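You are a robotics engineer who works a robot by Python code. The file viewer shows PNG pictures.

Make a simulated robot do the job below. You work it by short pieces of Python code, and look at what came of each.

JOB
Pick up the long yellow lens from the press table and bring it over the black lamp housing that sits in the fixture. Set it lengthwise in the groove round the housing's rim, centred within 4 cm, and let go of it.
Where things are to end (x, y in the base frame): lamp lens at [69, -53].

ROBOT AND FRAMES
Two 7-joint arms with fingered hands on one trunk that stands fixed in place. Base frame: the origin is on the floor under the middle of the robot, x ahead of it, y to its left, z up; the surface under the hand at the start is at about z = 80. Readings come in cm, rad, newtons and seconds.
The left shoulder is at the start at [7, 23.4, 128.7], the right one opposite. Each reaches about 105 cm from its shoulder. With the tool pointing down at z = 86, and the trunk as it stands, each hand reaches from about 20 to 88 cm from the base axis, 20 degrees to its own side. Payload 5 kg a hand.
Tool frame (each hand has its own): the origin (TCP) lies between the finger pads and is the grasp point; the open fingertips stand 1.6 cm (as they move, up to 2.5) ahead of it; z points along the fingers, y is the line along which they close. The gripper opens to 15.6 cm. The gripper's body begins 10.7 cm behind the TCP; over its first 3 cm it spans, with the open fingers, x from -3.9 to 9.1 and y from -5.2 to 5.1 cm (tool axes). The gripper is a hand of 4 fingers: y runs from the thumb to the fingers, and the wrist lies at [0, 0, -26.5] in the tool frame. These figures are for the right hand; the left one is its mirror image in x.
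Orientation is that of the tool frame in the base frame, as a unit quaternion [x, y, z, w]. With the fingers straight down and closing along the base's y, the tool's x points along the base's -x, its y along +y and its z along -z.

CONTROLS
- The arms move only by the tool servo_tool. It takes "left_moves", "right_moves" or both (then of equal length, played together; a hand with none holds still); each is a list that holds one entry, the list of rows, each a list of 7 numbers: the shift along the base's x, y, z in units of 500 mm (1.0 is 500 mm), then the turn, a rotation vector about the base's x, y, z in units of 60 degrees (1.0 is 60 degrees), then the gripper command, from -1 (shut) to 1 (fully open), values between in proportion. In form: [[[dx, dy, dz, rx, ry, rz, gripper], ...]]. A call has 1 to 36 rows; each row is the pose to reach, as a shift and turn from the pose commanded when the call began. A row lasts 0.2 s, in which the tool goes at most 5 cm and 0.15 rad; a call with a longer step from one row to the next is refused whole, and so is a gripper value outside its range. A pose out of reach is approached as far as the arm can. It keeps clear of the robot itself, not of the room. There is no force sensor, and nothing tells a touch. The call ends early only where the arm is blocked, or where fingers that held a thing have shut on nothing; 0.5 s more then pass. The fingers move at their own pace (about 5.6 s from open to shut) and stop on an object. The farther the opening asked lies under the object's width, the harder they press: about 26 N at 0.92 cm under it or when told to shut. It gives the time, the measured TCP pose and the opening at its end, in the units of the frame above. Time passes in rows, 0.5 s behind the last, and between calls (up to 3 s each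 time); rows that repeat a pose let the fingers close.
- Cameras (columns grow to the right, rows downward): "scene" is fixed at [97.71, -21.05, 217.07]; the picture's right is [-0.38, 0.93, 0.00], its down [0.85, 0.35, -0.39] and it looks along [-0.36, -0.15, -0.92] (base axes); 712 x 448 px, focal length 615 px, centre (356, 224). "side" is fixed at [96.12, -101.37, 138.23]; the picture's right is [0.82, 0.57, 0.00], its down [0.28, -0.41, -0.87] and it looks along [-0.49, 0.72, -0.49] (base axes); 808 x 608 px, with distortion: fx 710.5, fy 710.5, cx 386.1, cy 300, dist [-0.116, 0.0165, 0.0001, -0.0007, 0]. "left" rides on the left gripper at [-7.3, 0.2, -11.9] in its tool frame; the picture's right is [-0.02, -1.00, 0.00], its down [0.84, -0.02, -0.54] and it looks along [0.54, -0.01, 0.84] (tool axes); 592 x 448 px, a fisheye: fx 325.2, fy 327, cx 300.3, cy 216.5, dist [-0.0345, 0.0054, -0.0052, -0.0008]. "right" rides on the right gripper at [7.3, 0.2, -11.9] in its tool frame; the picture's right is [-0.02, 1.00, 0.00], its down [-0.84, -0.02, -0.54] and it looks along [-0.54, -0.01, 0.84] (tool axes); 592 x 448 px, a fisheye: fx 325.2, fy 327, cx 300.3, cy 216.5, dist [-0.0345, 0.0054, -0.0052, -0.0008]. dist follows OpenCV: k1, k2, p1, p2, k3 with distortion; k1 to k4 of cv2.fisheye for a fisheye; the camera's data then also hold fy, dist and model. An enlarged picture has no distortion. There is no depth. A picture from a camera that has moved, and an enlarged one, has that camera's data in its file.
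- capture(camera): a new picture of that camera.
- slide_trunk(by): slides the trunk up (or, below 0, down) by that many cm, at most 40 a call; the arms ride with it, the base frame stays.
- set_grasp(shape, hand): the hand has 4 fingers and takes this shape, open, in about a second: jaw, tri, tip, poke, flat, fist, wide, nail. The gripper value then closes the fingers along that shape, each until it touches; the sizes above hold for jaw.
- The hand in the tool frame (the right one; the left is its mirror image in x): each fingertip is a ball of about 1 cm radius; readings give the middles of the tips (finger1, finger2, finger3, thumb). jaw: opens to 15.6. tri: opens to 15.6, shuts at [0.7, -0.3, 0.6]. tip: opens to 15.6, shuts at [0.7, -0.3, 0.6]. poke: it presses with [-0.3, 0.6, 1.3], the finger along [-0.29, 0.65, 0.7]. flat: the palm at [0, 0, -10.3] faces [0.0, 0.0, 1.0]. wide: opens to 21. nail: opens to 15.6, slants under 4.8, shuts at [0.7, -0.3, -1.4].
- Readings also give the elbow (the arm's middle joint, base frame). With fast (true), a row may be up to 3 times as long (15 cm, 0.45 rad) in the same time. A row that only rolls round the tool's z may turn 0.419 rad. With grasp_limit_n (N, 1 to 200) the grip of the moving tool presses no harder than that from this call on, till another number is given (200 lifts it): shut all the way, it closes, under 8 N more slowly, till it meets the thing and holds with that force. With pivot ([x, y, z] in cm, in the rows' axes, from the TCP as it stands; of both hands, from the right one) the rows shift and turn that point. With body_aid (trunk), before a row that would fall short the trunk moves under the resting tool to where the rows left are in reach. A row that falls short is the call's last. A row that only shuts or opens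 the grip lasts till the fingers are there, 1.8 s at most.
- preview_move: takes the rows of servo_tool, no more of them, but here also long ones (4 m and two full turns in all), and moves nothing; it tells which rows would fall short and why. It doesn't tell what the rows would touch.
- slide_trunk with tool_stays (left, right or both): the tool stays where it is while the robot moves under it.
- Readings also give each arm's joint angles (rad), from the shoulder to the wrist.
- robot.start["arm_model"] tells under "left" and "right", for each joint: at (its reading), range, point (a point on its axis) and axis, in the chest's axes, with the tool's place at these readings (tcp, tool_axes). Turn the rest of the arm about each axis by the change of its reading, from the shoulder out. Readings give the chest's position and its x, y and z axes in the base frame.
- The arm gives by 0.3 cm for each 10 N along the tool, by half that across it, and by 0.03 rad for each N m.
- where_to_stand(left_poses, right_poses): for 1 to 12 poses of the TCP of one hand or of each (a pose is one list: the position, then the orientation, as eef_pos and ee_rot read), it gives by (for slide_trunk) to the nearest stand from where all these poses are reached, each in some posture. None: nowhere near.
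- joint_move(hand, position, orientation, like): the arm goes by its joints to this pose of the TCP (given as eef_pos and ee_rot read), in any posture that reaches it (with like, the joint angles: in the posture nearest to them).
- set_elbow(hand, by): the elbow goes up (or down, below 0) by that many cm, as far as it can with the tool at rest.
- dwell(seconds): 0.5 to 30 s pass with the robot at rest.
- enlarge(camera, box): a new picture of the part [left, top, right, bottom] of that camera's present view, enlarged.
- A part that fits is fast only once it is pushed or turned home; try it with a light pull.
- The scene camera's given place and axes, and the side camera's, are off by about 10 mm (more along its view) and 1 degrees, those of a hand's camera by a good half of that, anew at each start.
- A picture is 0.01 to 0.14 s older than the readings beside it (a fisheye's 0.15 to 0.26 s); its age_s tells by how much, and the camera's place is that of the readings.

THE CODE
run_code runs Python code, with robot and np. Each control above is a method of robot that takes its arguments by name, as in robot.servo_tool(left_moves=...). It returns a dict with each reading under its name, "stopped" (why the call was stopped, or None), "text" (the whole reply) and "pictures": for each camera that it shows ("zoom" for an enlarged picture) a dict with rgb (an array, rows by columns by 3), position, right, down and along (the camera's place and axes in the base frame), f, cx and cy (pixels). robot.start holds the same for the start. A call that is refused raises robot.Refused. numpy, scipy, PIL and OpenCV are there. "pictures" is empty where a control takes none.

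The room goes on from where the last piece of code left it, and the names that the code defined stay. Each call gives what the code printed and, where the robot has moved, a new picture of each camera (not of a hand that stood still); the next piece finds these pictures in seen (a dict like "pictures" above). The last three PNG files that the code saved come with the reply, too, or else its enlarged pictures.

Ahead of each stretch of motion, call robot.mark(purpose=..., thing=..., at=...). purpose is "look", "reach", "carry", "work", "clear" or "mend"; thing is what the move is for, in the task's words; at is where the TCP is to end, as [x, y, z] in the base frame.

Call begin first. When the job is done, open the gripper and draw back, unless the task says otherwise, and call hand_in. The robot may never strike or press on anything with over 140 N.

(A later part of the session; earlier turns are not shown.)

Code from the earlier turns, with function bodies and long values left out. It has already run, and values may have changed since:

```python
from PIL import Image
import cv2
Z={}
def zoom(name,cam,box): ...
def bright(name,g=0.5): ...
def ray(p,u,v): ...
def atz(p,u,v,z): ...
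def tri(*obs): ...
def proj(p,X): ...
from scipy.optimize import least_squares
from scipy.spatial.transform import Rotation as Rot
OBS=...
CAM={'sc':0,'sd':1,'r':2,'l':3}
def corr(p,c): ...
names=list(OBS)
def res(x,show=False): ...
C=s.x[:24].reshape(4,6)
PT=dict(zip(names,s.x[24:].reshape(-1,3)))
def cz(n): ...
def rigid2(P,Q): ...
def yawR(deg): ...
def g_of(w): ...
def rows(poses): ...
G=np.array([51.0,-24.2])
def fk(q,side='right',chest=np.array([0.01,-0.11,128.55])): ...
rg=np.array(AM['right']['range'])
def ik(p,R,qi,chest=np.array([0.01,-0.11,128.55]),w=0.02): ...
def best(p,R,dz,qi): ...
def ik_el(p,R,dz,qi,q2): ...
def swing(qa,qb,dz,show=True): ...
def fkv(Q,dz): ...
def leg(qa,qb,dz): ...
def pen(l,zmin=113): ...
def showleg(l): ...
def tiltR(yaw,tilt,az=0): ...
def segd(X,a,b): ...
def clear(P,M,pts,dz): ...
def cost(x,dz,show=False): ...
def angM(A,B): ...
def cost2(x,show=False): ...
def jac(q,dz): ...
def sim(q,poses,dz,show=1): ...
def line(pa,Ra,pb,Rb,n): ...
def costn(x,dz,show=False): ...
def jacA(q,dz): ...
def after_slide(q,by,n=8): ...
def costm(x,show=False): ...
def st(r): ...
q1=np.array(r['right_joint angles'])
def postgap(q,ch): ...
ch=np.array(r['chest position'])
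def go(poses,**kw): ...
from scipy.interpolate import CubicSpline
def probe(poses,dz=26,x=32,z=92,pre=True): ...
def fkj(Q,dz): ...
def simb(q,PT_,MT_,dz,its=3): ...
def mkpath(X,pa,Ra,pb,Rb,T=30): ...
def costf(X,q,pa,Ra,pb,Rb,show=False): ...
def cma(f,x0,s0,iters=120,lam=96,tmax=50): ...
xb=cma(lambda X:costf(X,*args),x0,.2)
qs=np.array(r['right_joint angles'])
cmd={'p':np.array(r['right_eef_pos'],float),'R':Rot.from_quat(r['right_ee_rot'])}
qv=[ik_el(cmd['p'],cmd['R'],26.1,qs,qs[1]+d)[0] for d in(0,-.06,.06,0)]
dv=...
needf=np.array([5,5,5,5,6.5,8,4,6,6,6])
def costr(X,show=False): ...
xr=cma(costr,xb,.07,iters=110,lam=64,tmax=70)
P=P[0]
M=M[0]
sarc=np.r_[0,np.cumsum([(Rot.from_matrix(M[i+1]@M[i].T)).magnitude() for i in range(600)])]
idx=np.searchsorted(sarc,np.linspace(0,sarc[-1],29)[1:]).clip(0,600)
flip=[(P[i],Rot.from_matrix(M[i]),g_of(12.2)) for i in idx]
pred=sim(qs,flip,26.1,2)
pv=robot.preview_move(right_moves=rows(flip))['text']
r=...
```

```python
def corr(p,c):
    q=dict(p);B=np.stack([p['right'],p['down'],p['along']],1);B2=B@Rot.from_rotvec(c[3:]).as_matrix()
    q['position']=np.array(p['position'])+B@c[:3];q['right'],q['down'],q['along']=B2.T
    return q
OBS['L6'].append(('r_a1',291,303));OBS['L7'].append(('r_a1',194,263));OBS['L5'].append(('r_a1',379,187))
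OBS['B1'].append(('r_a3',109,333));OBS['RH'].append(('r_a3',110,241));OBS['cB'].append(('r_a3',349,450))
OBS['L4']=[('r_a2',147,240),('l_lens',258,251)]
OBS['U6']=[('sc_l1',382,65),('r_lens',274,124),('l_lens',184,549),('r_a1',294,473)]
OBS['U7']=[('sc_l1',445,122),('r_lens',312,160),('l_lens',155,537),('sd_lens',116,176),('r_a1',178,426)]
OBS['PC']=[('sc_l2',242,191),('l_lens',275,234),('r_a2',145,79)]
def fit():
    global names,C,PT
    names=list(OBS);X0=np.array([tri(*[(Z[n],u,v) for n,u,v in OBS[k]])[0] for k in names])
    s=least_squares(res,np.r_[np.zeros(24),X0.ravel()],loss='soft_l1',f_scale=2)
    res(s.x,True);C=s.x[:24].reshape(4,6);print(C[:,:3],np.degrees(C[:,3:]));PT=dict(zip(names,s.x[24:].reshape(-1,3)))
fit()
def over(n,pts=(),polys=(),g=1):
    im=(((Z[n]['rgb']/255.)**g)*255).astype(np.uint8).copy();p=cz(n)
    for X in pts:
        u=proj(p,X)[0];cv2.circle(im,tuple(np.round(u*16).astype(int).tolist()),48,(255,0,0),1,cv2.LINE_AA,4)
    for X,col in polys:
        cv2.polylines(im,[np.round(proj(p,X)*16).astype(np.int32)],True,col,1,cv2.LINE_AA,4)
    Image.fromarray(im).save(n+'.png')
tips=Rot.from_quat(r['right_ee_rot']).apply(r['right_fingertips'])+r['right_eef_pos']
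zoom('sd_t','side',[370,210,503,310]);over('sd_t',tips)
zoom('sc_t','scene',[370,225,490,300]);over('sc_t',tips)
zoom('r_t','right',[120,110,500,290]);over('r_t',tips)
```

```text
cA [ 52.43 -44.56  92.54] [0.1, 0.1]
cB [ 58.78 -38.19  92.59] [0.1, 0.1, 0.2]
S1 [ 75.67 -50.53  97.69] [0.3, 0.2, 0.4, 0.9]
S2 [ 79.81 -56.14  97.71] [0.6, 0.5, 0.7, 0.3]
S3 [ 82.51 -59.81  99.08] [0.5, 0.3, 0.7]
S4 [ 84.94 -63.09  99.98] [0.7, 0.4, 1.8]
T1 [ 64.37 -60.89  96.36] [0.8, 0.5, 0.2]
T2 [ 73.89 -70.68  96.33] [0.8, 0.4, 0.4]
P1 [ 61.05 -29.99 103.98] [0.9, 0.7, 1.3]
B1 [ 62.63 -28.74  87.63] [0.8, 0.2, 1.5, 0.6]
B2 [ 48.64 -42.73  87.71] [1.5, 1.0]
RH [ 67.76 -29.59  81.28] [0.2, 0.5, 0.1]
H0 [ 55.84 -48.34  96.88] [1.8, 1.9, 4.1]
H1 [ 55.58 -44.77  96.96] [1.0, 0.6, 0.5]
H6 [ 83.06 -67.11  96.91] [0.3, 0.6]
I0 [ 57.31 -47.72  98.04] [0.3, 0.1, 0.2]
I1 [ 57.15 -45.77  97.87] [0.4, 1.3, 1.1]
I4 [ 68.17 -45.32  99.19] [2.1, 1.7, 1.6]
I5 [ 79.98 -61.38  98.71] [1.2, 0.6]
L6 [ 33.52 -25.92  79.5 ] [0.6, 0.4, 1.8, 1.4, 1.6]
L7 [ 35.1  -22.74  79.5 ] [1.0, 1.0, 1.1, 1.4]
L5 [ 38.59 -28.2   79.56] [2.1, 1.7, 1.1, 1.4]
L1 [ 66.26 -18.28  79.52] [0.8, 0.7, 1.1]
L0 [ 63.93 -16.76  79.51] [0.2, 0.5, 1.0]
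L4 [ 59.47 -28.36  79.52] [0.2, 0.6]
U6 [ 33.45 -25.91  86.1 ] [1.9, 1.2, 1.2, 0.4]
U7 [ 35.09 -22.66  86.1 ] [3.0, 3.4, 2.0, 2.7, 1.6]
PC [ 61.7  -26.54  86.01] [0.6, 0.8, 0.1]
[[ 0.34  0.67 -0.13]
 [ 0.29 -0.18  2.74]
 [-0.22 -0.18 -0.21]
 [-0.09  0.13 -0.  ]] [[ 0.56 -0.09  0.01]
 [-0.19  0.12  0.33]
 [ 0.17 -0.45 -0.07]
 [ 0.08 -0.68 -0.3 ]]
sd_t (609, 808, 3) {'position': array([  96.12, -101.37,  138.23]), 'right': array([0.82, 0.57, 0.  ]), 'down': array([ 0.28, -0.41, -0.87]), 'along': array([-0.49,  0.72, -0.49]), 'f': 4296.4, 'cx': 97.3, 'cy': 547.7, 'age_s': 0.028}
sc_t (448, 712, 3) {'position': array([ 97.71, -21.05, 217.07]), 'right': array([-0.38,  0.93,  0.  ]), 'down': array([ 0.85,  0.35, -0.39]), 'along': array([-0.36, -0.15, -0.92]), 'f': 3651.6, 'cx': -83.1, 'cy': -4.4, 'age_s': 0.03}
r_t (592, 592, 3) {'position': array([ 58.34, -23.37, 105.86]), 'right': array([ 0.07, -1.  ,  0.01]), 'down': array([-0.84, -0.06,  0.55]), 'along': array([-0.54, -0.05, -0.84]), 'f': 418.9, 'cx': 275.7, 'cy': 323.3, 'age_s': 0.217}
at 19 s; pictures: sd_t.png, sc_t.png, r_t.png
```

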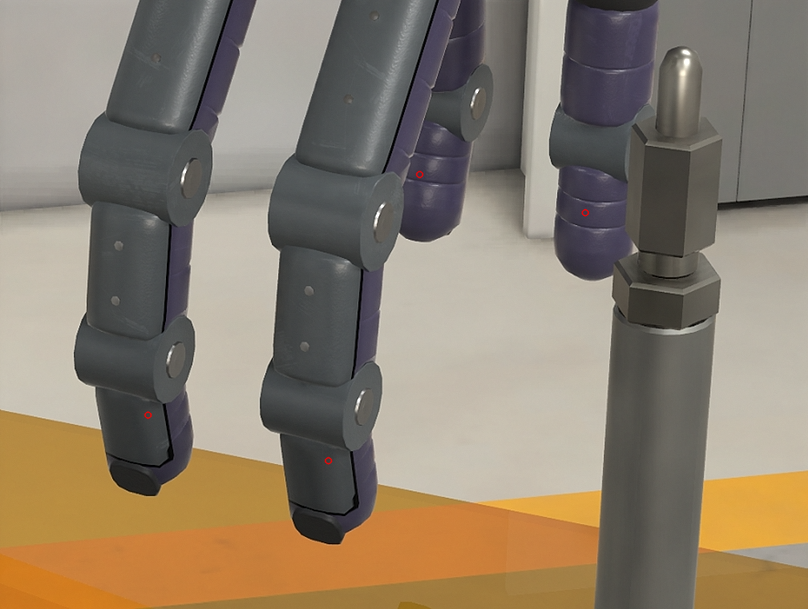

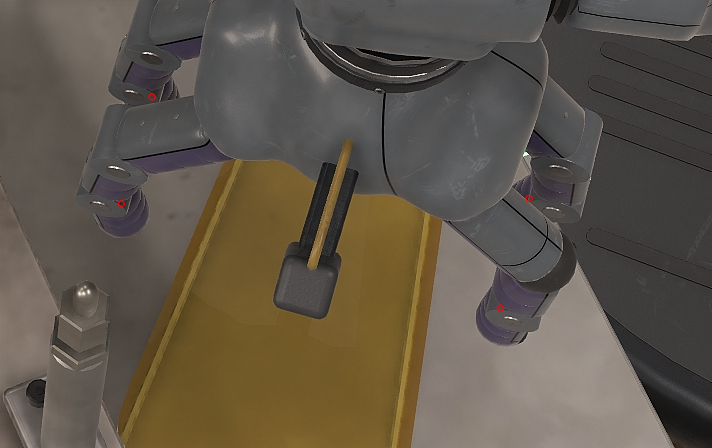

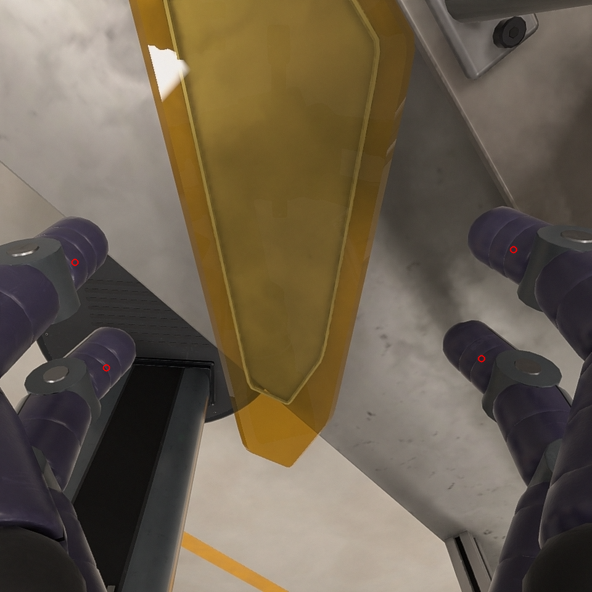

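```python
KN=[(tips[0],'sd_t',333,492),(tips[1],'sd_t',150,446),(tips[2],'sd_t',427,205),(tips[3],'sd_t',591,243),(tips[0],'sc_t',124,212),(tips[3],'sc_t',502,319),(tips[0],'r_t',500,238),(tips[1],'r_t',468,346),(tips[2],'r_t',110,351),(tips[3],'r_t',78,246)]
res0=res
def res(x,show=False):
    Cc=x[:24].reshape(4,6);e=np.array([proj(corr(Z[n],Cc[CAM[n.split('_')[0]]]),X)[0]-[u,v] for X,n,u,v in KN])
    if show: print(e.T)
    return np.r_[res0(x,show),e.ravel()/3]
fit()
zl=PT['L1'][2]
LP=np.array([PT['L0'],PT['L1'],atz(cz('sc_l2'),329,371,zl),atz(cz('sc_l2'),254,269,zl),PT['L4'],PT['L5'],PT['L6'],PT['L7']])[:,:2];print(LP)
for x in(48.5,50.7,52.9):
    ya=np.interp(x,LP[[7,0],0],LP[[7,0],1]);yb=np.interp(x,LP[[5,4],0],LP[[5,4],1]);print(x,ya,yb,(ya+yb)/2,ya-yb)
print([np.degrees(np.arctan2(*(LP[j]-LP[i])[::-1])) for i,j in((7,0),(5,4))])
```

```text
[[-2.29  0.51 -1.96 -0.32 -3.53 -2.39 -0.05  2.51 -2.1   0.67]
 [ 1.73  0.94 -2.58 -1.39  0.74 -0.39 -0.04 -1.02  1.06  2.03]]
cA [ 52.46 -44.54  93.37] [0.2, 0.1]
cB [ 58.73 -38.16  93.39] [0.4, 0.4, 0.3]
S1 [ 75.59 -50.35  98.53] [0.2, 0.2, 0.3, 0.9]
S2 [ 79.72 -55.91  98.56] [0.6, 0.4, 0.8, 0.3]
S3 [ 82.44 -59.55  99.94] [0.4, 0.3, 0.6]
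S4 [ 84.86 -62.79 100.84] [0.6, 0.4, 1.6]
T1 [ 64.41 -60.71  97.22] [0.8, 0.5, 0.2]
T2 [ 73.93 -70.38  97.21] [1.1, 0.5, 1.1]
P1 [ 60.95 -30.   104.72] [1.3, 1.0, 1.7]
B1 [ 62.51 -28.77  88.47] [0.7, 0.2, 1.7, 0.6]
B2 [ 48.68 -42.74  88.56] [1.5, 1.1]
RH [ 67.62 -29.59  82.15] [0.3, 0.4, 0.2]
H0 [ 55.87 -48.27  97.7 ] [1.7, 1.8, 3.8]
H1 [ 55.59 -44.72  97.78] [0.9, 0.7, 0.8]
H6 [ 83.01 -66.79  97.78] [0.2, 0.4]
I0 [ 57.33 -47.64  98.85] [0.1, 0.3, 0.3]
I1 [ 57.16 -45.7   98.69] [0.5, 1.6, 1.5]
I4 [ 68.11 -45.21 100.01] [2.3, 1.9, 2.0]
I5 [ 79.92 -61.11  99.56] [1.2, 0.6]
L6 [ 33.54 -26.08  80.34] [0.5, 0.2, 1.6, 1.2, 1.5]
L7 [ 35.09 -22.92  80.34] [0.9, 1.1, 1.2, 1.3]
L5 [ 38.59 -28.32  80.4 ] [1.9, 1.7, 1.1, 1.2]
L1 [ 66.06 -18.36  80.37] [0.6, 0.3, 1.2]
L0 [ 63.75 -16.86  80.38] [0.2, 0.2, 0.8]
L4 [ 59.37 -28.39  80.39] [0.3, 0.9]
U6 [ 33.46 -26.08  86.9 ] [1.9, 1.7, 1.1, 0.3]
U7 [ 35.09 -22.85  86.92] [2.8, 3.2, 1.9, 2.7, 1.6]
PC [ 61.58 -26.59  86.84] [0.6, 0.7, 0.1]
[[ 0.48  0.46 -0.09]
 [ 0.68 -1.01  2.88]
 [-0.06  0.34 -0.75]
 [-0.11  0.57 -0.32]] [[ 0.61 -0.16 -0.21]
 [-0.28 -0.16  0.21]
 [ 0.23 -0.51 -0.4 ]
 [ 0.04 -0.42 -0.39]]
[[ 63.75 -16.86]
 [ 66.06 -18.36]
 [ 65.34 -21.02]
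 [ 62.62 -25.27]
 [ 59.37 -28.39]
 [ 38.59 -28.32]
 [ 33.54 -26.08]
 [ 35.09 -22.92]]
48.5 -20.080324973684572 -28.354965625636357 -24.217645299660465 8.274640651951785
50.7 -19.615159682563583 -28.361862781870453 -23.988511232217018 8.74670309930687
52.9 -19.149994391442593 -28.36875993810455 -23.75937716477357 9.218765546661956
[np.float64(11.938709753405174), np.float64(-0.17962574916931795)]
at 19 s; pictures: none, as the robot has not moved
```

```python
G=np.array([50.7,-24.0]);ZG=84.35;Rg=yawR(185.9)
robot.mark(purpose='reach',thing='long yellow lens',at=[50.7,-24.0,ZG])
p0=cmd['p'].copy()
pl=[([*(p0[:2]+(G-p0[:2])*min(1,u*2)),p0[2]+(ZG-p0[2])*u],Rg,g_of(12.2)) for u in(.15,.38,.62,.82,.95,1)]
r=go(pl+[([*G,ZG],Rg,-1)],grasp_limit_n=20)
print(r['text'].splitlines()[-1])
```

```text
stopped None t 22.4 pos [50.8, -23.99, 84.43] rot [0.999, 0.049, 0.0, 0.003] w 8.75 
 q [-0.04, 0.141, -0.267, 1.515, 0.12, -1.44, 1.731] elbow [8.75, -27.11, 120.02] chest [0.06, -0.06, 154.72] 
 tips [[2.17, 5.4, 0.58], [-2.25, 4.93, 0.56], [-2.29, -5.13, 0.58], [2.2, -5.71, 0.57]]
chest axes: [[1.0, 0.0, -0.0002], [0.0, 1.0, 0.0001], [0.0002, -0.0001, 1.0]]
at 22 s; pictures: scene, right, side
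```

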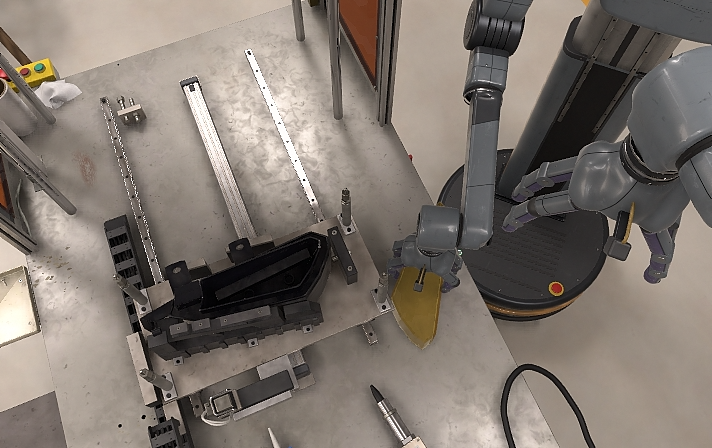

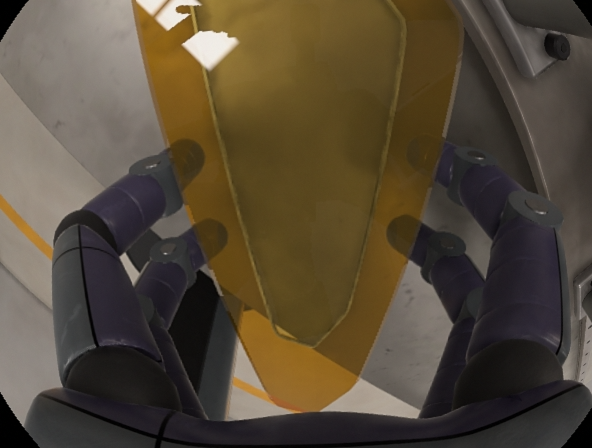

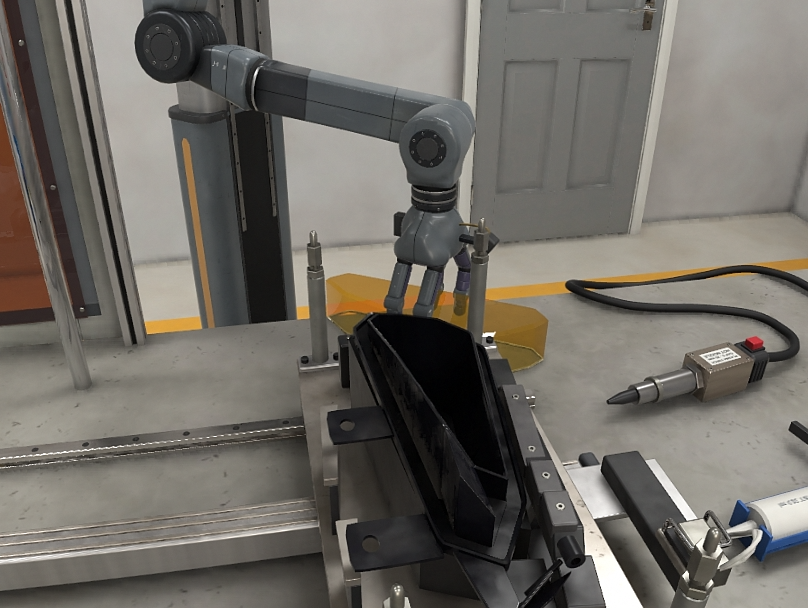

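```python
rG=r;RG=Rot.from_quat(r['right_ee_rot']);PG=np.array(r['right_eef_pos'],float)
LB=np.c_[LP,np.full(8,80.36)];LU=np.c_[LP,np.full(8,86.91)]
zoom('r_g1','right',[200,230,420,440]);over('r_g1',polys=[(LB,(255,0,0)),(LU[[4,5,6,7]],(0,0,255))])
zoom('sc_g1','scene',[355,275,475,355]);over('sc_g1',polys=[(LB,(255,0,0))])
refR=seen['right']['rgb'].copy()
LBt=RG.inv().apply(LB-PG);LUt=RG.inv().apply(LU-PG);print(LBt)
zh=97.77
HP=np.array([PT['H0'],PT['H1'],atz(cz('r_h1'),368,260,zh),atz(cz('sc_h1'),425,310,zh),atz(cz('sc_h1'),362,400,zh),atz(cz('sd_h2'),570,245,zh),PT['H6'],atz(cz('sd_h2'),280,385,zh)])[:,:2]
th,R2,t2=rigid2(LP,HP);E=R2@G+t2;print(np.degrees(th),E,HP,LP@R2.T+t2-HP)
LB2=np.c_[LP@R2.T+t2,np.full(8,97.1)]
zoom('sd_hous','side',[270,280,640,600]);over('sd_hous',polys=[(LB2,(255,0,0))],g=.45)
```

```text
r_g1 (592, 592, 3) {'position': array([ 58.01, -23.25,  96.23]), 'right': array([ 0.08, -1.  ,  0.01]), 'down': array([-0.84, -0.06,  0.54]), 'along': array([-0.54, -0.05, -0.84]), 'f': 676.1, 'cx': 266.5, 'cy': -20.1, 'age_s': 0.195}
sc_g1 (448, 712, 3) {'position': array([ 97.71, -21.05, 217.07]), 'right': array([-0.38,  0.93,  0.  ]), 'down': array([ 0.85,  0.35, -0.39]), 'along': array([-0.36, -0.15, -0.92]), 'f': 3446.4, 'cx': 25.6, 'cy': -285.6, 'age_s': 0.042}
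[[ 13.58  -5.86   4.03]
 [ 15.74  -4.14   4.04]
 [ 14.77  -1.56   4.06]
 [ 11.64   2.4    4.08]
 [  8.1    5.19   4.1 ]
 [-12.57   3.09   4.09]
 [-17.39   0.36   4.08]
 [-15.53  -2.63   4.06]]
126.84884520800577 [ 70.17 -53.8 ] [[ 55.87 -48.27]
 [ 55.59 -44.72]
 [ 58.8  -43.47]
 [ 64.34 -42.69]
 [ 68.8  -43.49]
 [ 81.52 -61.03]
 [ 83.01 -66.79]
 [ 78.33 -67.77]] [[ 0.76  0.63]
 [ 0.84 -0.17]
 [ 0.2  -0.4 ]
 [-0.31 -0.81]
 [-0.32 -0.73]
 [-0.63  0.14]
 [-0.88  0.51]
 [ 0.34  0.83]]
sd_hous (609, 808, 3) {'position': array([  96.12, -101.37,  138.23]), 'right': array([0.82, 0.57, 0.  ]), 'down': array([ 0.28, -0.41, -0.87]), 'along': array([-0.49,  0.72, -0.49]), 'f': 1304.4, 'cx': 270.8, 'cy': 37.3, 'age_s': 0.04}
at 22 s; pictures: r_g1.png, sc_g1.png, sd_hous.png
```

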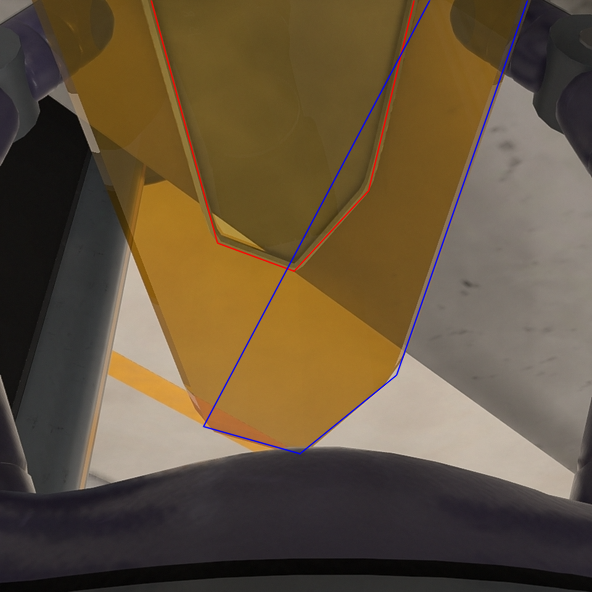

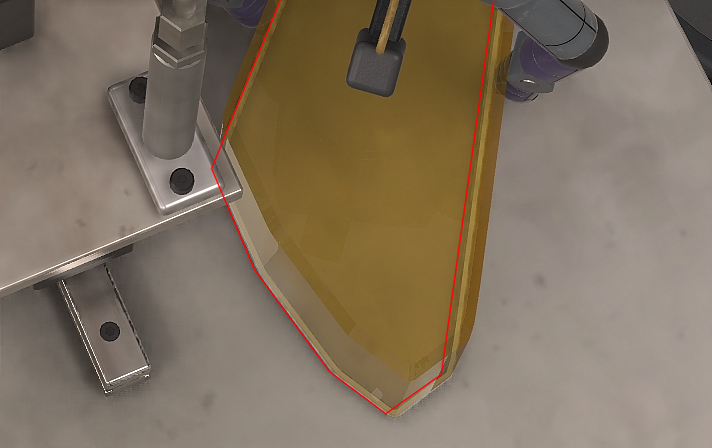

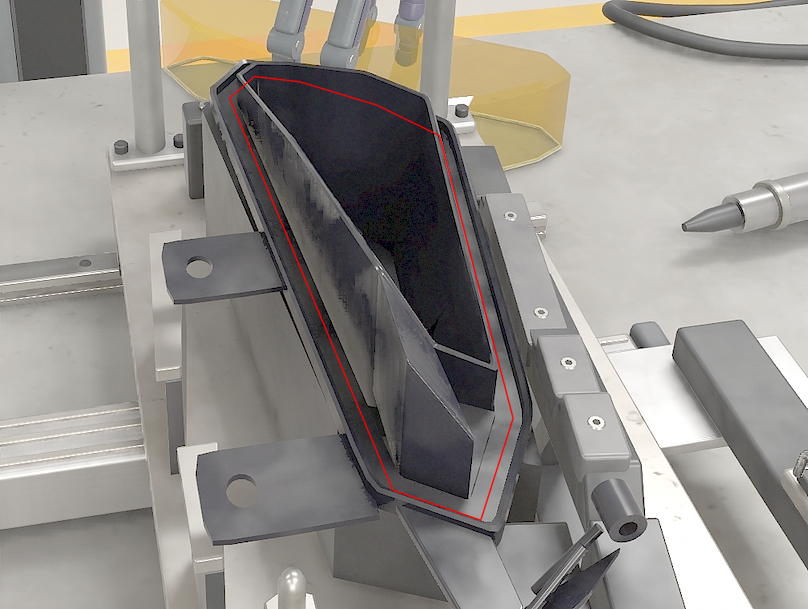

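```python
now=np.array([atz(cz(n),u,v,80.36)[:2] for n,u,v in(('sc_g1',451,374),('sc_g1',395,415),('r_g1',366,188),('r_g1',294,268),('r_g1',215,240))])
t_,R_,d_=rigid2(LP[[0,1,5,6,7]],now);LPn=LP@R_.T+d_;print(np.degrees(t_),LPn[[0,1,5,6,7]]-now)
LBt=RG.inv().apply(np.c_[LPn,np.full(8,80.36)]-PG);LUt=RG.inv().apply(np.c_[LPn,np.full(8,86.91)]-PG)
th,R2,t2=rigid2(LPn,HP);E=R2@PG[:2]+t2;RE=Rot.from_euler('z',th)*RG;print(np.degrees(th),E)
def dens(A,step=1.5):
    return np.vstack([a+(b-a)*np.linspace(0,1,max(1,int(np.linalg.norm(b-a)/step)),endpoint=False)[:,None] for a,b in zip(A,np.roll(A,-1,0))])
cen=LBt.mean(0);LS=np.vstack([dens(LBt),dens(LUt,2.5),dens((LBt+LUt)/2,2.5),dens(cen+(LBt-cen)*[.85,.35,1],2.5)])
PINS=[([60.95,-30,87],[60.95,-30,104],1.3),([47.1,-44,87],[47.1,-44,104],1.3),([52,-45,92],[59.3,-37.6,92],2),([58,-47,97],[68,-46,98],3),([58,-47,97],[79,-66,101.5],2.5),([68,-46,98],[80,-61,98],2.5)]
def mkc(X,T=26):
    n=len(X);W=X.reshape(n,-1,6)*[20,20,20,1,1,1];K=W.shape[1]
    W=np.concatenate([np.tile(ca,(n,1,1)),W,np.tile(cb,(n,1,1))],1)
    S=CubicSpline(np.linspace(0,1,K+2),W,axis=1,bc_type='natural')(np.linspace(0,1,T+1));s=S.reshape(-1,6)
    return S[...,:3],(Rot.from_rotvec(np.c_[s[:,4:],np.zeros(len(s))])*Rot.from_rotvec(s[:,3:4]*[0,0,1])*RG).as_matrix().reshape(n,T+1,3,3)
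ca=np.array([50.0,-23.0,92,0.03,0,0]);cb=np.array([*E,108.7,th,0,0])
needc=np.array([3,3,3,3,7,8,0,6,6,6])
def costc(X,show=False):
    P,M=mkc(X);n,T=P.shape[:2];Q,pts,e=simb(qlift,P,M,26.1,2)
    cl=clear(P.reshape(-1,3),M.reshape(-1,3,3),pts.reshape(-1,7,3),26).reshape(n,T,-1)
    XL=P[:,:,None]+np.einsum('ntij,kj->ntki',M,LS);lc=np.stack([(segd(XL,a,b)-rr).min(2) for a,b,rr in PINS],2)
    nl=np.minimum(3.0,np.minimum(lc[:,:1]+.6*np.arange(T)[:,None],lc[:,-1:]+.3*np.arange(T)[::-1,None]))
    dl=np.linalg.norm(np.diff(P,axis=1),axis=2);an=np.arccos(np.clip(((M[:,1:]*M[:,:-1]).sum((2,3))-1)/2,-1,1))
    tilt=np.arccos(np.clip(-M[...,2,2],-1,1));rms=lambda v:np.sqrt((v**2).sum(1)*(T-1))
    c=rms(dl)+12*rms(an)+20*(np.maximum(0,nl-lc)**2).sum((1,2))+(np.maximum(0,needc-cl)**2).sum((1,2))+2000*(np.maximum(0,-1.71-Q[...,5])**2).sum(1)+1500*(np.maximum(0,.12-Q[...,1])**2).sum(1)+6*(tilt**2).sum(1)
    if show:
        for i in range(0,T,2): print(i,P[0,i],'tilt',np.degrees(tilt[0,i]).round(),Q[0,i],pts[0,i,3],lc[0,i].min().round(1))
        print('L',dl[0].sum(),'ang',an[0].sum(),an[0].max(),'clear',cl[0].min(0),'cost',c)
    return c
qlift=sim(np.array(r['right_joint angles']),line(PG,RG,ca[:3],RG,3),26.1,0)[-1]
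x0=np.array([[50/20,-23/20,102/20,.5,0,-.15],[53/20,-29/20,110/20,1.1,0,-.3],[61/20,-41/20,112/20,1.8,-.05,-.25]]).ravel()
xc=cma(costc,x0,.08,iters=100,lam=64,tmax=70);costc(xc[None],True)
```

```text
0.697522394841581 [[ 0.13  0.01]
 [ 0.07  0.04]
 [ 0.   -0.02]
 [-0.1   0.02]
 [-0.11 -0.05]]
126.1513228131642 [ 70.32 -53.64]
iters 99 111.79366275358414
0 [ 50. -23.  92.] tilt 0.0 [-0.08  0.15 -0.26  1.74  0.11 -1.62  1.72] [  7.3  -27.66 119.69] 2.6
2 [ 50.48 -21.43  97.04] tilt 5.0 [-0.12  0.16 -0.29  1.89  0.08 -1.65  1.69] [  5.95 -28.09 119.75] 4.2
4 [ 51.49 -20.31 101.9 ] tilt 9.0 [-0.12  0.18 -0.32  2.01  0.06 -1.68  1.66] [  5.8  -28.59 119.83] 5.7
6 [ 53.55 -20.08 106.38] tilt 14.0 [-0.09  0.19 -0.32  2.07  0.07 -1.7   1.62] [  7.02 -29.12 119.89] 5.8
8 [ 57.11 -21.16 110.3 ] tilt 18.0 [-0.01  0.2  -0.28  2.08  0.12 -1.71  1.56] [  9.73 -29.64 120.09] 4.5
10 [ 61.86 -23.47 113.37] tilt 20.0 [ 0.11  0.22 -0.22  2.02  0.21 -1.71  1.48] [ 13.81 -30.45 120.82] 2.9
12 [ 67.13 -26.73 115.32] tilt 20.0 [ 0.26  0.26 -0.18  1.87  0.32 -1.71  1.36] [ 18.85 -31.98 122.61] 2.9
14 [ 72.23 -30.65 115.83] tilt 17.0 [ 0.45  0.33 -0.2   1.64  0.44 -1.72  1.17] [ 24.41 -34.14 125.96] 5.3
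16 [ 76.48 -34.92 115.08] tilt 10.0 [ 0.68  0.38 -0.3   1.31  0.54 -1.71  0.88] [ 29.91 -35.77 130.9 ] 7.6
18 [ 79.22 -39.25 113.62] tilt 3.0 [ 0.92  0.38 -0.45  0.9   0.61 -1.66  0.51] [ 34.86 -35.53 136.8 ] 7.4
20 [ 79.79 -43.33 112.06] tilt 2.0 [ 1.16  0.31 -0.61  0.43  0.68 -1.55  0.07] [ 38.7  -33.27 142.79] 5.3
22 [ 78.   -47.01 110.76] tilt 4.0 [ 1.25  0.29 -0.7   0.2   0.75 -1.47 -0.32] [ 40.11 -31.8  145.89] 3.3
24 [ 74.57 -50.39 109.68] tilt 2.0 [ 1.42  0.2  -0.63 -0.23  0.68 -1.28 -0.79] [ 41.92 -27.97 152.61] 1.5
26 [ 70.32 -53.64 108.7 ] tilt 0.0 [ 1.52  0.19 -0.61 -0.49  0.7  -1.12 -1.23] [ 41.97 -27.88 155.85] 0.8
L 70.45238981758756 ang 2.4332913452275853 0.15530940141610305 clear [ 2.86 11.16  5.6   7.32  6.49 16.63  4.37  5.76 14.5  19.27] cost [111.79]
at 22 s; pictures: none, as the robot has not moved
```

```python
def costc(X,show=False):
    P,M=mkc(X);n,T=P.shape[:2];Q,pts,e=simb(qlift,P,M,26.1,2)
    cl=clear(P.reshape(-1,3),M.reshape(-1,3,3),pts.reshape(-1,7,3),26).reshape(n,T,-1)
    XL=P[:,:,None]+np.einsum('ntij,kj->ntki',M,LS);lc=np.stack([(segd(XL,a,b)-rr).min(2) for a,b,rr in PINS],2)
    nl=np.minimum(3.0,np.minimum(lc[:,:1]+.6*np.arange(T)[:,None],lc[:,-1:]+.5*np.arange(T)[::-1,None]))
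    dl=np.linalg.norm(np.diff(P,axis=1),axis=2);an=np.arccos(np.clip(((M[:,1:]*M[:,:-1]).sum((2,3))-1)/2,-1,1))
    tilt=np.arccos(np.clip(-M[...,2,2],-1,1));rms=lambda v:np.sqrt((v**2).sum(1)*(T-1))
    c=rms(dl)+12*rms(an)+20*(np.maximum(0,nl-lc)**2).sum((1,2))+(np.maximum(0,needc-cl)**2).sum((1,2))+2000*(np.maximum(0,-1.73-Q[...,5])**2+np.maximum(0,.65-Q[...,3])**2).sum(1)+1500*(np.maximum(0,.12-Q[...,1])**2).sum(1)+6*(tilt**2).sum(1)
    if show:
        for i in range(0,T,2): print(i,P[0,i],'tilt',np.degrees(tilt[0,i]).round(),Q[0,i],pts[0,i,3],lc[0,i].min().round(1))
        print('L',dl[0].sum(),'ang',an[0].sum(),an[0].max(),'clear',cl[0].min(0),'cost',c)
    return c
xc=cma(costc,x0,.06,iters=100,lam=64,tmax=70);costc(xc[None],True)
P,M=mkc(xc[None],24)
carry=[([50.55,-23.8,85.2],Rg,-1),([50.3,-23.5,87],Rg,-1),([50.1,-23.2,89.4],Rg,-1)]+[(P[0,i],Rot.from_matrix(M[0,i]),-1) for i in range(25)]
print(max((b[1]*a[1].inv()).magnitude() for a,b in zip(carry,carry[1:])),max(np.linalg.norm(np.array(b[0])-a[0]) for a,b in zip(carry,carry[1:])))
print(robot.preview_move(right_moves=rows(carry+[([*E,101],RE,-1)]))['text'])
```

```text
iters 99 139.74227796150365
0 [ 50. -23.  92.] tilt 0.0 [-0.08  0.15 -0.26  1.74  0.11 -1.62  1.72] [  7.3  -27.66 119.69] 2.6
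2 [ 49.02 -23.63  92.61] tilt 10.0 [-0.22  0.21 -0.21  1.88  0.23 -1.47  1.53] [  2.7  -30.18 120.35] 3.5
4 [ 48.12 -23.99  93.7 ] tilt 18.0 [-0.34  0.27 -0.17  1.99  0.3  -1.31  1.37] [ -1.3  -32.21 121.56] 4.8
6 [ 47.38 -23.83  95.73] tilt 23.0 [-0.44  0.3  -0.17  2.09  0.26 -1.21  1.31] [ -4.45 -33.22 122.81] 6.0
8 [ 46.93 -22.95  99.08] tilt 25.0 [-0.49  0.29 -0.25  2.18  0.01 -1.21  1.37] [ -6.31 -32.49 123.31] 7.1
10 [ 47.45 -22.   103.3 ] tilt 28.0 [-0.45  0.25 -0.37  2.21 -0.28 -1.33  1.46] [ -5.44 -30.95 122.56] 7.3
12 [ 49.88 -22.   107.5 ] tilt 31.0 [-0.32  0.22 -0.45  2.18 -0.41 -1.5   1.45] [ -1.13 -29.8  120.97] 6.5
14 [ 55.09 -23.96 110.82] tilt 30.0 [-0.12  0.21 -0.41  2.11 -0.3  -1.64  1.3 ] [  5.77 -29.44 119.97] 4.6
16 [ 62.39 -27.94 112.85] tilt 22.0 [ 0.12  0.23 -0.27  1.96 -0.   -1.72  1.05] [ 14.13 -30.46 120.88] 2.9
18 [ 69.51 -33.11 113.71] tilt 15.0 [ 0.37  0.29 -0.16  1.67  0.31 -1.74  0.74] [ 22.1  -33.08 124.33] 6.0
20 [ 74.12 -38.59 113.5 ] tilt 12.0 [ 0.6   0.38 -0.16  1.35  0.53 -1.72  0.38] [ 27.74 -36.18 129.19] 5.4
22 [ 75.05 -43.79 112.4 ] tilt 10.0 [ 0.72  0.46 -0.23  1.12  0.65 -1.69 -0.02] [ 30.27 -38.57 132.96] 3.5
24 [ 73.34 -48.77 110.7 ] tilt 6.0 [ 0.75  0.54 -0.31  1.03  0.7  -1.66 -0.4 ] [ 30.14 -40.73 134.49] 1.9
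26 [ 70.32 -53.64 108.7 ] tilt 0.0 [ 0.71  0.63 -0.38  1.04  0.72 -1.64 -0.77] [ 28.34 -43.14 134.72] 0.8
L 65.97140510251772 ang 2.972389676573961 0.1871287630392233 clear [ 3.78  9.5   5.6   7.32  4.29 10.04  4.37  5.59 15.13 17.71] cost [139.74]
0.20263278134523785 4.863885914293186
every row is in reach
right fingertips at the last pose, as now bent (base frame): [[73.0, -48.4, 100.6], [75.6, -52.0, 100.6], [68.0, -58.7, 100.5], [64.7, -55.7, 100.5]]
at 22 s; pictures: scene, side
```

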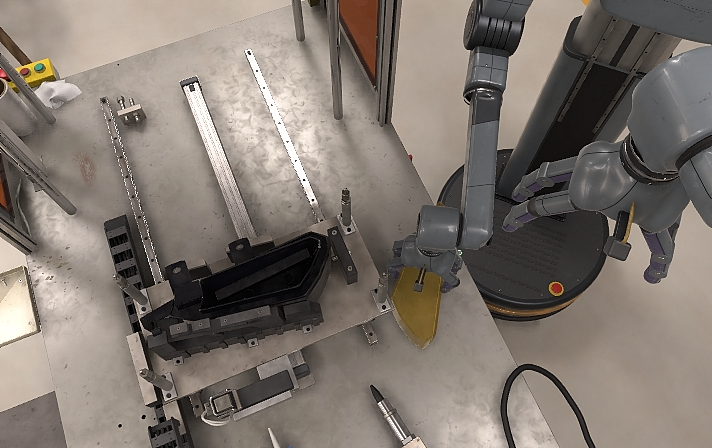

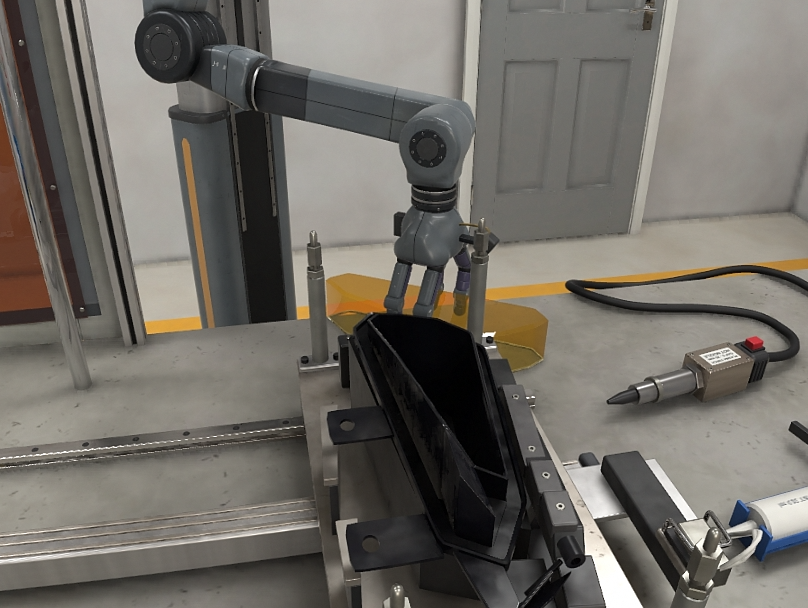

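```python
xc1=xc.copy();chs=np.array([0.04,-0.05,154.7])
def gaps(x):
    P,M=mkc(x[None]);Q,pts,e=simb(qlift,P,M,26.1,3)
    g=np.array([[v for k,v in enumerate(postgap(q,chs)) if k!=1] for q in Q[0]]);print('post gaps',g.min(0),g.min(1)[::2])
gaps(xc1)
needc=np.array([3,3,3,3,0,0,0,6,6,6])
xc2=cma(costc,x0,.06,iters=90,lam=64,tmax=45);costc(xc2[None],True);gaps(xc2)
needc=np.array([3,3,3,3,4,0,0,6,6,6])
xc3=cma(costc,(xc1+xc2)/2,.05,iters=90,lam=64,tmax=45);costc(xc3[None],True);gaps(xc3)
```

```text
post gaps [6.28 6.47 7.77] [12.91 11.32  9.59  9.43 11.72 14.5  14.99 11.74  8.14  7.38  8.92  9.44
  8.38  6.28]
iters 89 221.02434768886675
0 [ 50. -23.  92.] tilt 0.0 [-0.08  0.15 -0.26  1.74  0.11 -1.62  1.72] [  7.3  -27.66 119.69] 2.6
2 [ 49.76 -23.63  94.37] tilt 1.0 [-0.09  0.21 -0.28  1.82  0.17 -1.66  1.55] [  6.95 -29.95 120.04] 3.5
4 [ 49.47 -24.07  97.01] tilt 2.0 [-0.11  0.28 -0.3   1.91  0.21 -1.69  1.41] [  6.46 -32.1  120.52] 4.8
6 [ 49.08 -24.12 100.21] tilt 5.0 [-0.13  0.33 -0.32  2.01  0.21 -1.71  1.32] [  5.6  -33.92 121.06] 5.8
8 [ 48.59 -23.65 104.16] tilt 11.0 [-0.17  0.38 -0.37  2.14  0.14 -1.72  1.3 ] [  4.34 -35.29 121.6 ] 6.6
10 [ 48.16 -23.19 108.31] tilt 18.0 [-0.21  0.43 -0.42  2.26  0.02 -1.71  1.31] [  3.02 -36.74 122.29] 7.5
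12 [ 48.1  -23.55 111.75] tilt 26.0 [-0.27  0.51 -0.44  2.36 -0.07 -1.64  1.28] [  1.57 -39.14 123.6 ] 7.8
14 [ 48.71 -25.55 113.6 ] tilt 32.0 [-0.37  0.64 -0.38  2.44 -0.07 -1.47  1.17] [ -0.56 -43.32 126.58] 4.8
16 [ 50.15 -29.25 113.75] tilt 37.0 [-0.54  0.81 -0.19  2.45  0.04 -1.2   0.97] [ -2.78 -48.36 131.76] 3.1
18 [ 52.51 -33.98 112.87] tilt 39.0 [-0.68  0.97  0.01  2.38  0.22 -0.94  0.71] [ -2.89 -52.39 137.19] 6.1
20 [ 55.87 -39.06 111.65] tilt 37.0 [-0.7   1.19  0.12  2.25  0.52 -0.79  0.44] [  1.11 -56.08 142.77] 4.4
22 [ 60.15 -44.01 110.57] tilt 28.0 [-0.63  1.88 -0.09  2.05  0.96 -0.43  0.48] [  9.88 -58.53 153.15] 2.9
24 [ 65.08 -48.85 109.6 ] tilt 15.0 [-0.94  2.18  0.24  1.71  1.89 -0.52 -0.28] [ 25.4  -51.09 166.52] 3.6
26 [ 70.32 -53.64 108.7 ] tilt 0.0 [-1.36  2.38  0.61  1.08  2.18 -0.97 -0.68] [ 33.04 -47.   157.77] 0.8
L 59.284091692445934 ang 2.7865690261939173 0.14985610404248273 clear [ 3.49  2.82  5.6   7.32 -5.27 -3.79  4.37 14.77 21.39 22.77] cost [221.02]
post gaps [ 1.29 -5.26 -5.22] [12.91 10.6   8.59  7.25  6.77  6.57  6.03  4.39  0.84 -3.97 -4.88 -5.26
  1.68  7.44]
iters 89 100.1185027961669
0 [ 50. -23.  92.] tilt 0.0 [-0.08  0.15 -0.26  1.74  0.11 -1.62  1.72] [  7.3  -27.66 119.69] 2.6
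2 [ 50.28 -21.57  95.8 ] tilt 3.0 [-0.1   0.17 -0.3   1.85  0.1  -1.66  1.66] [  6.58 -28.35 119.78] 4.5
4 [ 50.91 -20.47  99.62] tilt 6.0 [-0.1   0.19 -0.34  1.94  0.09 -1.69  1.6 ] [  6.56 -29.13 119.9 ] 6.2
6 [ 52.24 -19.99 103.46] tilt 9.0 [-0.08  0.22 -0.35  2.02  0.1  -1.72  1.54] [  7.29 -29.93 120.04] 6.7
8 [ 54.59 -20.43 107.3 ] tilt 13.0 [-0.04  0.24 -0.33  2.06  0.13 -1.73  1.48] [  8.81 -30.7  120.24] 5.6
10 [ 57.83 -21.82 110.78] tilt 17.0 [ 0.03  0.26 -0.29  2.07  0.2  -1.73  1.4 ] [ 11.2  -31.57 120.64] 3.6
12 [ 61.61 -24.06 113.35] tilt 18.0 [ 0.13  0.29 -0.25  2.01  0.29 -1.73  1.29] [ 14.47 -32.84 121.54] 3.0
14 [ 65.6  -27.02 114.51] tilt 17.0 [ 0.26  0.35 -0.23  1.89  0.4  -1.73  1.13] [ 18.46 -34.73 123.32] 3.2
16 [ 69.32 -30.6  114.28] tilt 14.0 [ 0.4   0.42 -0.27  1.7   0.51 -1.73  0.89] [ 22.6  -36.85 126.07] 5.1
18 [ 72.21 -34.67 113.22] tilt 9.0 [ 0.55  0.47 -0.34  1.48  0.61 -1.72  0.6 ] [ 26.22 -38.55 129.3 ] 6.8
20 [ 73.68 -39.11 111.92] tilt 5.0 [ 0.67  0.52 -0.42  1.29  0.68 -1.69  0.27] [ 28.67 -39.78 132.2 ] 5.6
22 [ 73.51 -43.81 110.75] tilt 2.0 [ 0.73  0.57 -0.47  1.16  0.74 -1.66 -0.06] [ 29.41 -41.23 134.11] 3.7
24 [ 72.2  -48.68 109.69] tilt 1.0 [ 0.75  0.64 -0.5   1.1   0.8  -1.63 -0.39] [ 28.84 -43.13 135.27] 2.0
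26 [ 70.32 -53.64 108.7 ] tilt 0.0 [ 0.74  0.71 -0.53  1.06  0.86 -1.59 -0.71] [ 27.71 -45.13 136.18] 0.8
L 62.50320314211872 ang 2.309497375485003 0.13621369890390836 clear [ 2.79 11.16  5.6   7.32  3.05  8.04  4.37  5.86 15.52 19.22] cost [100.12]
post gaps [4.16 5.17 6.7 ] [12.91 12.44 11.67 10.54  9.14  7.49  5.64  4.16  4.83  6.44  8.07  8.07
  6.81  5.17]
at 22 s; pictures: none, as the robot has not moved
```

```python
print('gap at the earlier stop',postgap(q1,ch))
needc=np.tile([3,3,3,3,6.,0,0,6,6,6],(27,1));needc[22:,4]=[5,4.5,4,3.5,3.2]
xc=cma(costc,xc3,.025,iters=90,lam=64,tmax=50);costc(xc[None],True);gaps(xc)
P,M=mkc(xc[None],26)
carry=[([50.55,-23.8,85.2],Rg,-1),([50.3,-23.5,87],Rg,-1),([50.1,-23.25,89.4],Rg,-1)]+[(P[0,i],Rot.from_matrix(M[0,i]),-1) for i in range(27)]
print(max((b[1]*a[1].inv()).magnitude() for a,b in zip(carry,carry[1:])),max(np.linalg.norm(np.array(b[0])-a[0]) for a,b in zip(carry,carry[1:])))
print(robot.preview_move(right_moves=rows(carry+[([*E,101],RE,-1)]))['text'])
pred=sim(np.array(r['right_joint angles']),carry+line([*E,108.7],RE,[*E,101],RE,3),26.1,0);print(pred[-4:],[postgap(q,chs) for q in pred[-1:]])
```

```text
gap at the earlier stop (np.float64(0.37), array([ 0.96, -0.26, -0.01]), np.float64(-0.46), np.float64(0.58))
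iters 89 101.67162209985723
0 [ 50. -23.  92.] tilt 0.0 [-0.08  0.15 -0.26  1.74  0.11 -1.62  1.72] [  7.3  -27.66 119.69] 2.6
2 [ 50.05 -22.42  97.53] tilt 6.0 [-0.14  0.18 -0.29  1.92  0.08 -1.65  1.68] [  5.28 -28.73 119.87] 3.4
4 [ 50.76 -22.12 102.71] tilt 11.0 [-0.15  0.21 -0.31  2.05  0.05 -1.68  1.63] [  4.79 -29.82 120.08] 4.2
6 [ 52.79 -22.39 107.22] tilt 15.0 [-0.11  0.24 -0.31  2.12  0.06 -1.71  1.58] [  6.16 -30.69 120.2 ] 3.9
8 [ 56.65 -23.47 110.72] tilt 17.0 [-0.02  0.25 -0.28  2.1   0.12 -1.73  1.52] [  9.6  -31.19 120.39] 3.3
10 [ 61.7  -25.33 113.14] tilt 18.0 [ 0.12  0.26 -0.23  2.    0.22 -1.74  1.44] [ 14.31 -31.76 121.22] 3.1
12 [ 66.71 -27.8  114.49] tilt 18.0 [ 0.27  0.29 -0.21  1.85  0.32 -1.73  1.32] [ 19.13 -32.93 122.98] 3.0
14 [ 70.46 -30.71 114.82] tilt 15.0 [ 0.41  0.35 -0.23  1.68  0.42 -1.73  1.13] [ 23.16 -34.79 125.49] 4.7
16 [ 72.54 -33.95 114.3 ] tilt 11.0 [ 0.53  0.42 -0.28  1.52  0.52 -1.73  0.87] [ 26.09 -36.85 128.27] 7.4
18 [ 73.31 -37.49 113.27] tilt 6.0 [ 0.63  0.48 -0.36  1.37  0.6  -1.73  0.55] [ 28.03 -38.66 130.85] 7.0
20 [ 73.2  -41.29 112.06] tilt 3.0 [ 0.69  0.54 -0.43  1.25  0.68 -1.72  0.23] [ 29.   -40.22 132.86] 5.5
22 [ 72.54 -45.29 110.9 ] tilt 1.0 [ 0.73  0.59 -0.47  1.17  0.74 -1.69 -0.09] [ 29.02 -41.84 134.23] 3.3
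24 [ 71.52 -49.43 109.79] tilt 0.0 [ 0.74  0.65 -0.5   1.12  0.8  -1.64 -0.4 ] [ 28.44 -43.53 135.23] 2.1
26 [ 70.32 -53.64 108.7 ] tilt 0.0 [ 0.74  0.71 -0.52  1.06  0.86 -1.6  -0.72] [ 27.71 -45.09 136.13] 0.8
L 62.383031544247615 ang 2.3526723083638044 0.1514541809165004 clear [ 2.7  11.16  5.6   7.32  3.06  8.08  4.37  5.86 15.67 19.86] cost [101.67]
post gaps [6.14 5.21 6.72] [12.91 12.52 11.66 10.19  8.36  6.83  6.14  6.59  7.22  7.83  8.15  7.56
  6.42  5.21]
0.1514541809164994 2.991107313328731
every row is in reach
right fingertips at the last pose, as now bent (base frame): [[73.0, -48.4, 100.6], [75.6, -52.0, 100.6], [68.0, -58.7, 100.5], [64.7, -55.7, 100.5]]
[[ 0.74  0.71 -0.52  1.07  0.85 -1.6  -0.72]
 [ 0.73  0.69 -0.53  1.01  0.84 -1.55 -0.73]
 [ 0.74  0.66 -0.55  0.95  0.84 -1.5  -0.75]
 [ 0.74  0.63 -0.57  0.87  0.83 -1.44 -0.77]] [(np.float64(7.85), array([0.99, 0.11, 0.02]), np.float64(7.08), np.float64(8.65))]
at 22 s; pictures: scene, side
```

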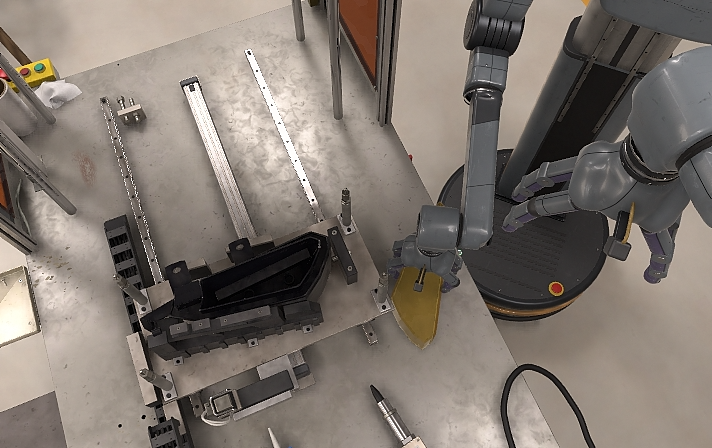

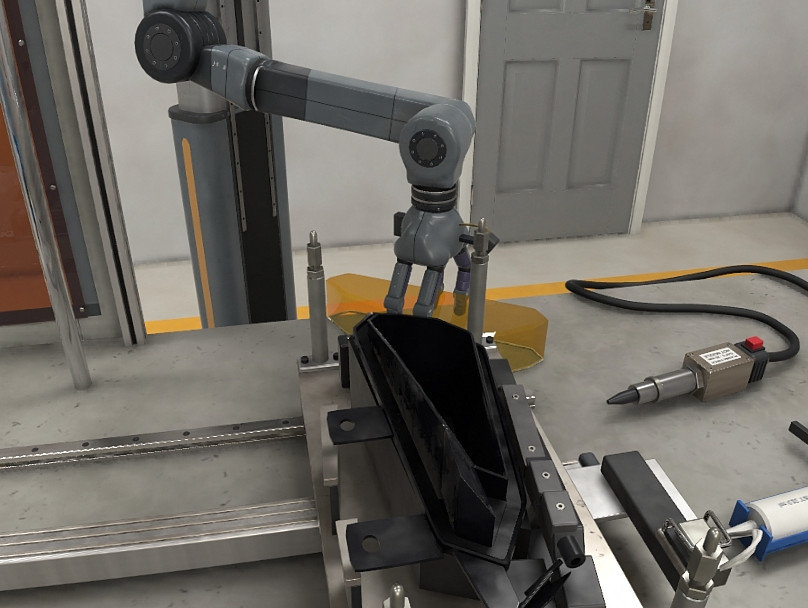

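```python
P,M=mkc(xc[None],28)
carry=carry[:3]+[(P[0,i],Rot.from_matrix(M[0,i]),-1) for i in range(29)]
pred=sim(np.array(r['right_joint angles']),carry,26.1,0)
robot.mark(purpose='carry',thing='long yellow lens',at=[float(E[0]),float(E[1]),101.2])
r=go(carry[:14]);print('pred',pred[13],carry[13][0])
def lensW(r):
    R=Rot.from_quat(r['right_ee_rot']);p=np.array(r['right_eef_pos']);return R.apply(LBt)+p,R.apply(LUt)+p
b_,u_=lensW(r)
zoom('r_g2','right',[200,230,420,440]);over('r_g2',polys=[(b_,(255,0,0)),(u_[[4,5,6,7]],(0,0,255))])
zoom('sd_g2','side',[300,20,700,320]);over('sd_g2',polys=[(b_,(255,0,0)),(u_,(0,0,255))])
```

```text
stopped None t 25.8 pos [59.91, -24.56, 112.56] rot [0.964, 0.214, 0.154, 0.035] w 8.75 
 q [0.077, 0.258, -0.248, 2.044, 0.182, -1.74, 1.473] elbow [12.6, -31.66, 120.71] chest [0.05, -0.06, 154.68] 
 tips [[2.17, 5.4, 0.58], [-2.25, 4.93, 0.56], [-2.29, -5.13, 0.58], [2.2, -5.71, 0.57]]
pred [ 0.07  0.26 -0.25  2.04  0.18 -1.74  1.47] [ 59.84 -24.58 112.4 ]
r_g2 (592, 592, 3) {'position': array([ 62.61, -21.68, 125.79]), 'right': array([ 0.38, -0.92,  0.13]), 'down': array([-0.9 , -0.33,  0.28]), 'along': array([-0.21, -0.22, -0.95]), 'f': 676.1, 'cx': 266.5, 'cy': -20.1, 'age_s': 0.19}
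sd_g2 (609, 808, 3) {'position': array([  96.12, -101.37,  138.23]), 'right': array([0.82, 0.57, 0.  ]), 'down': array([ 0.28, -0.41, -0.87]), 'along': array([-0.49,  0.72, -0.49]), 'f': 1380.4, 'cx': 170.4, 'cy': 568.9, 'age_s': 0.035}
at 26 s; pictures: scene, right, side, r_g2.png, sd_g2.png
```

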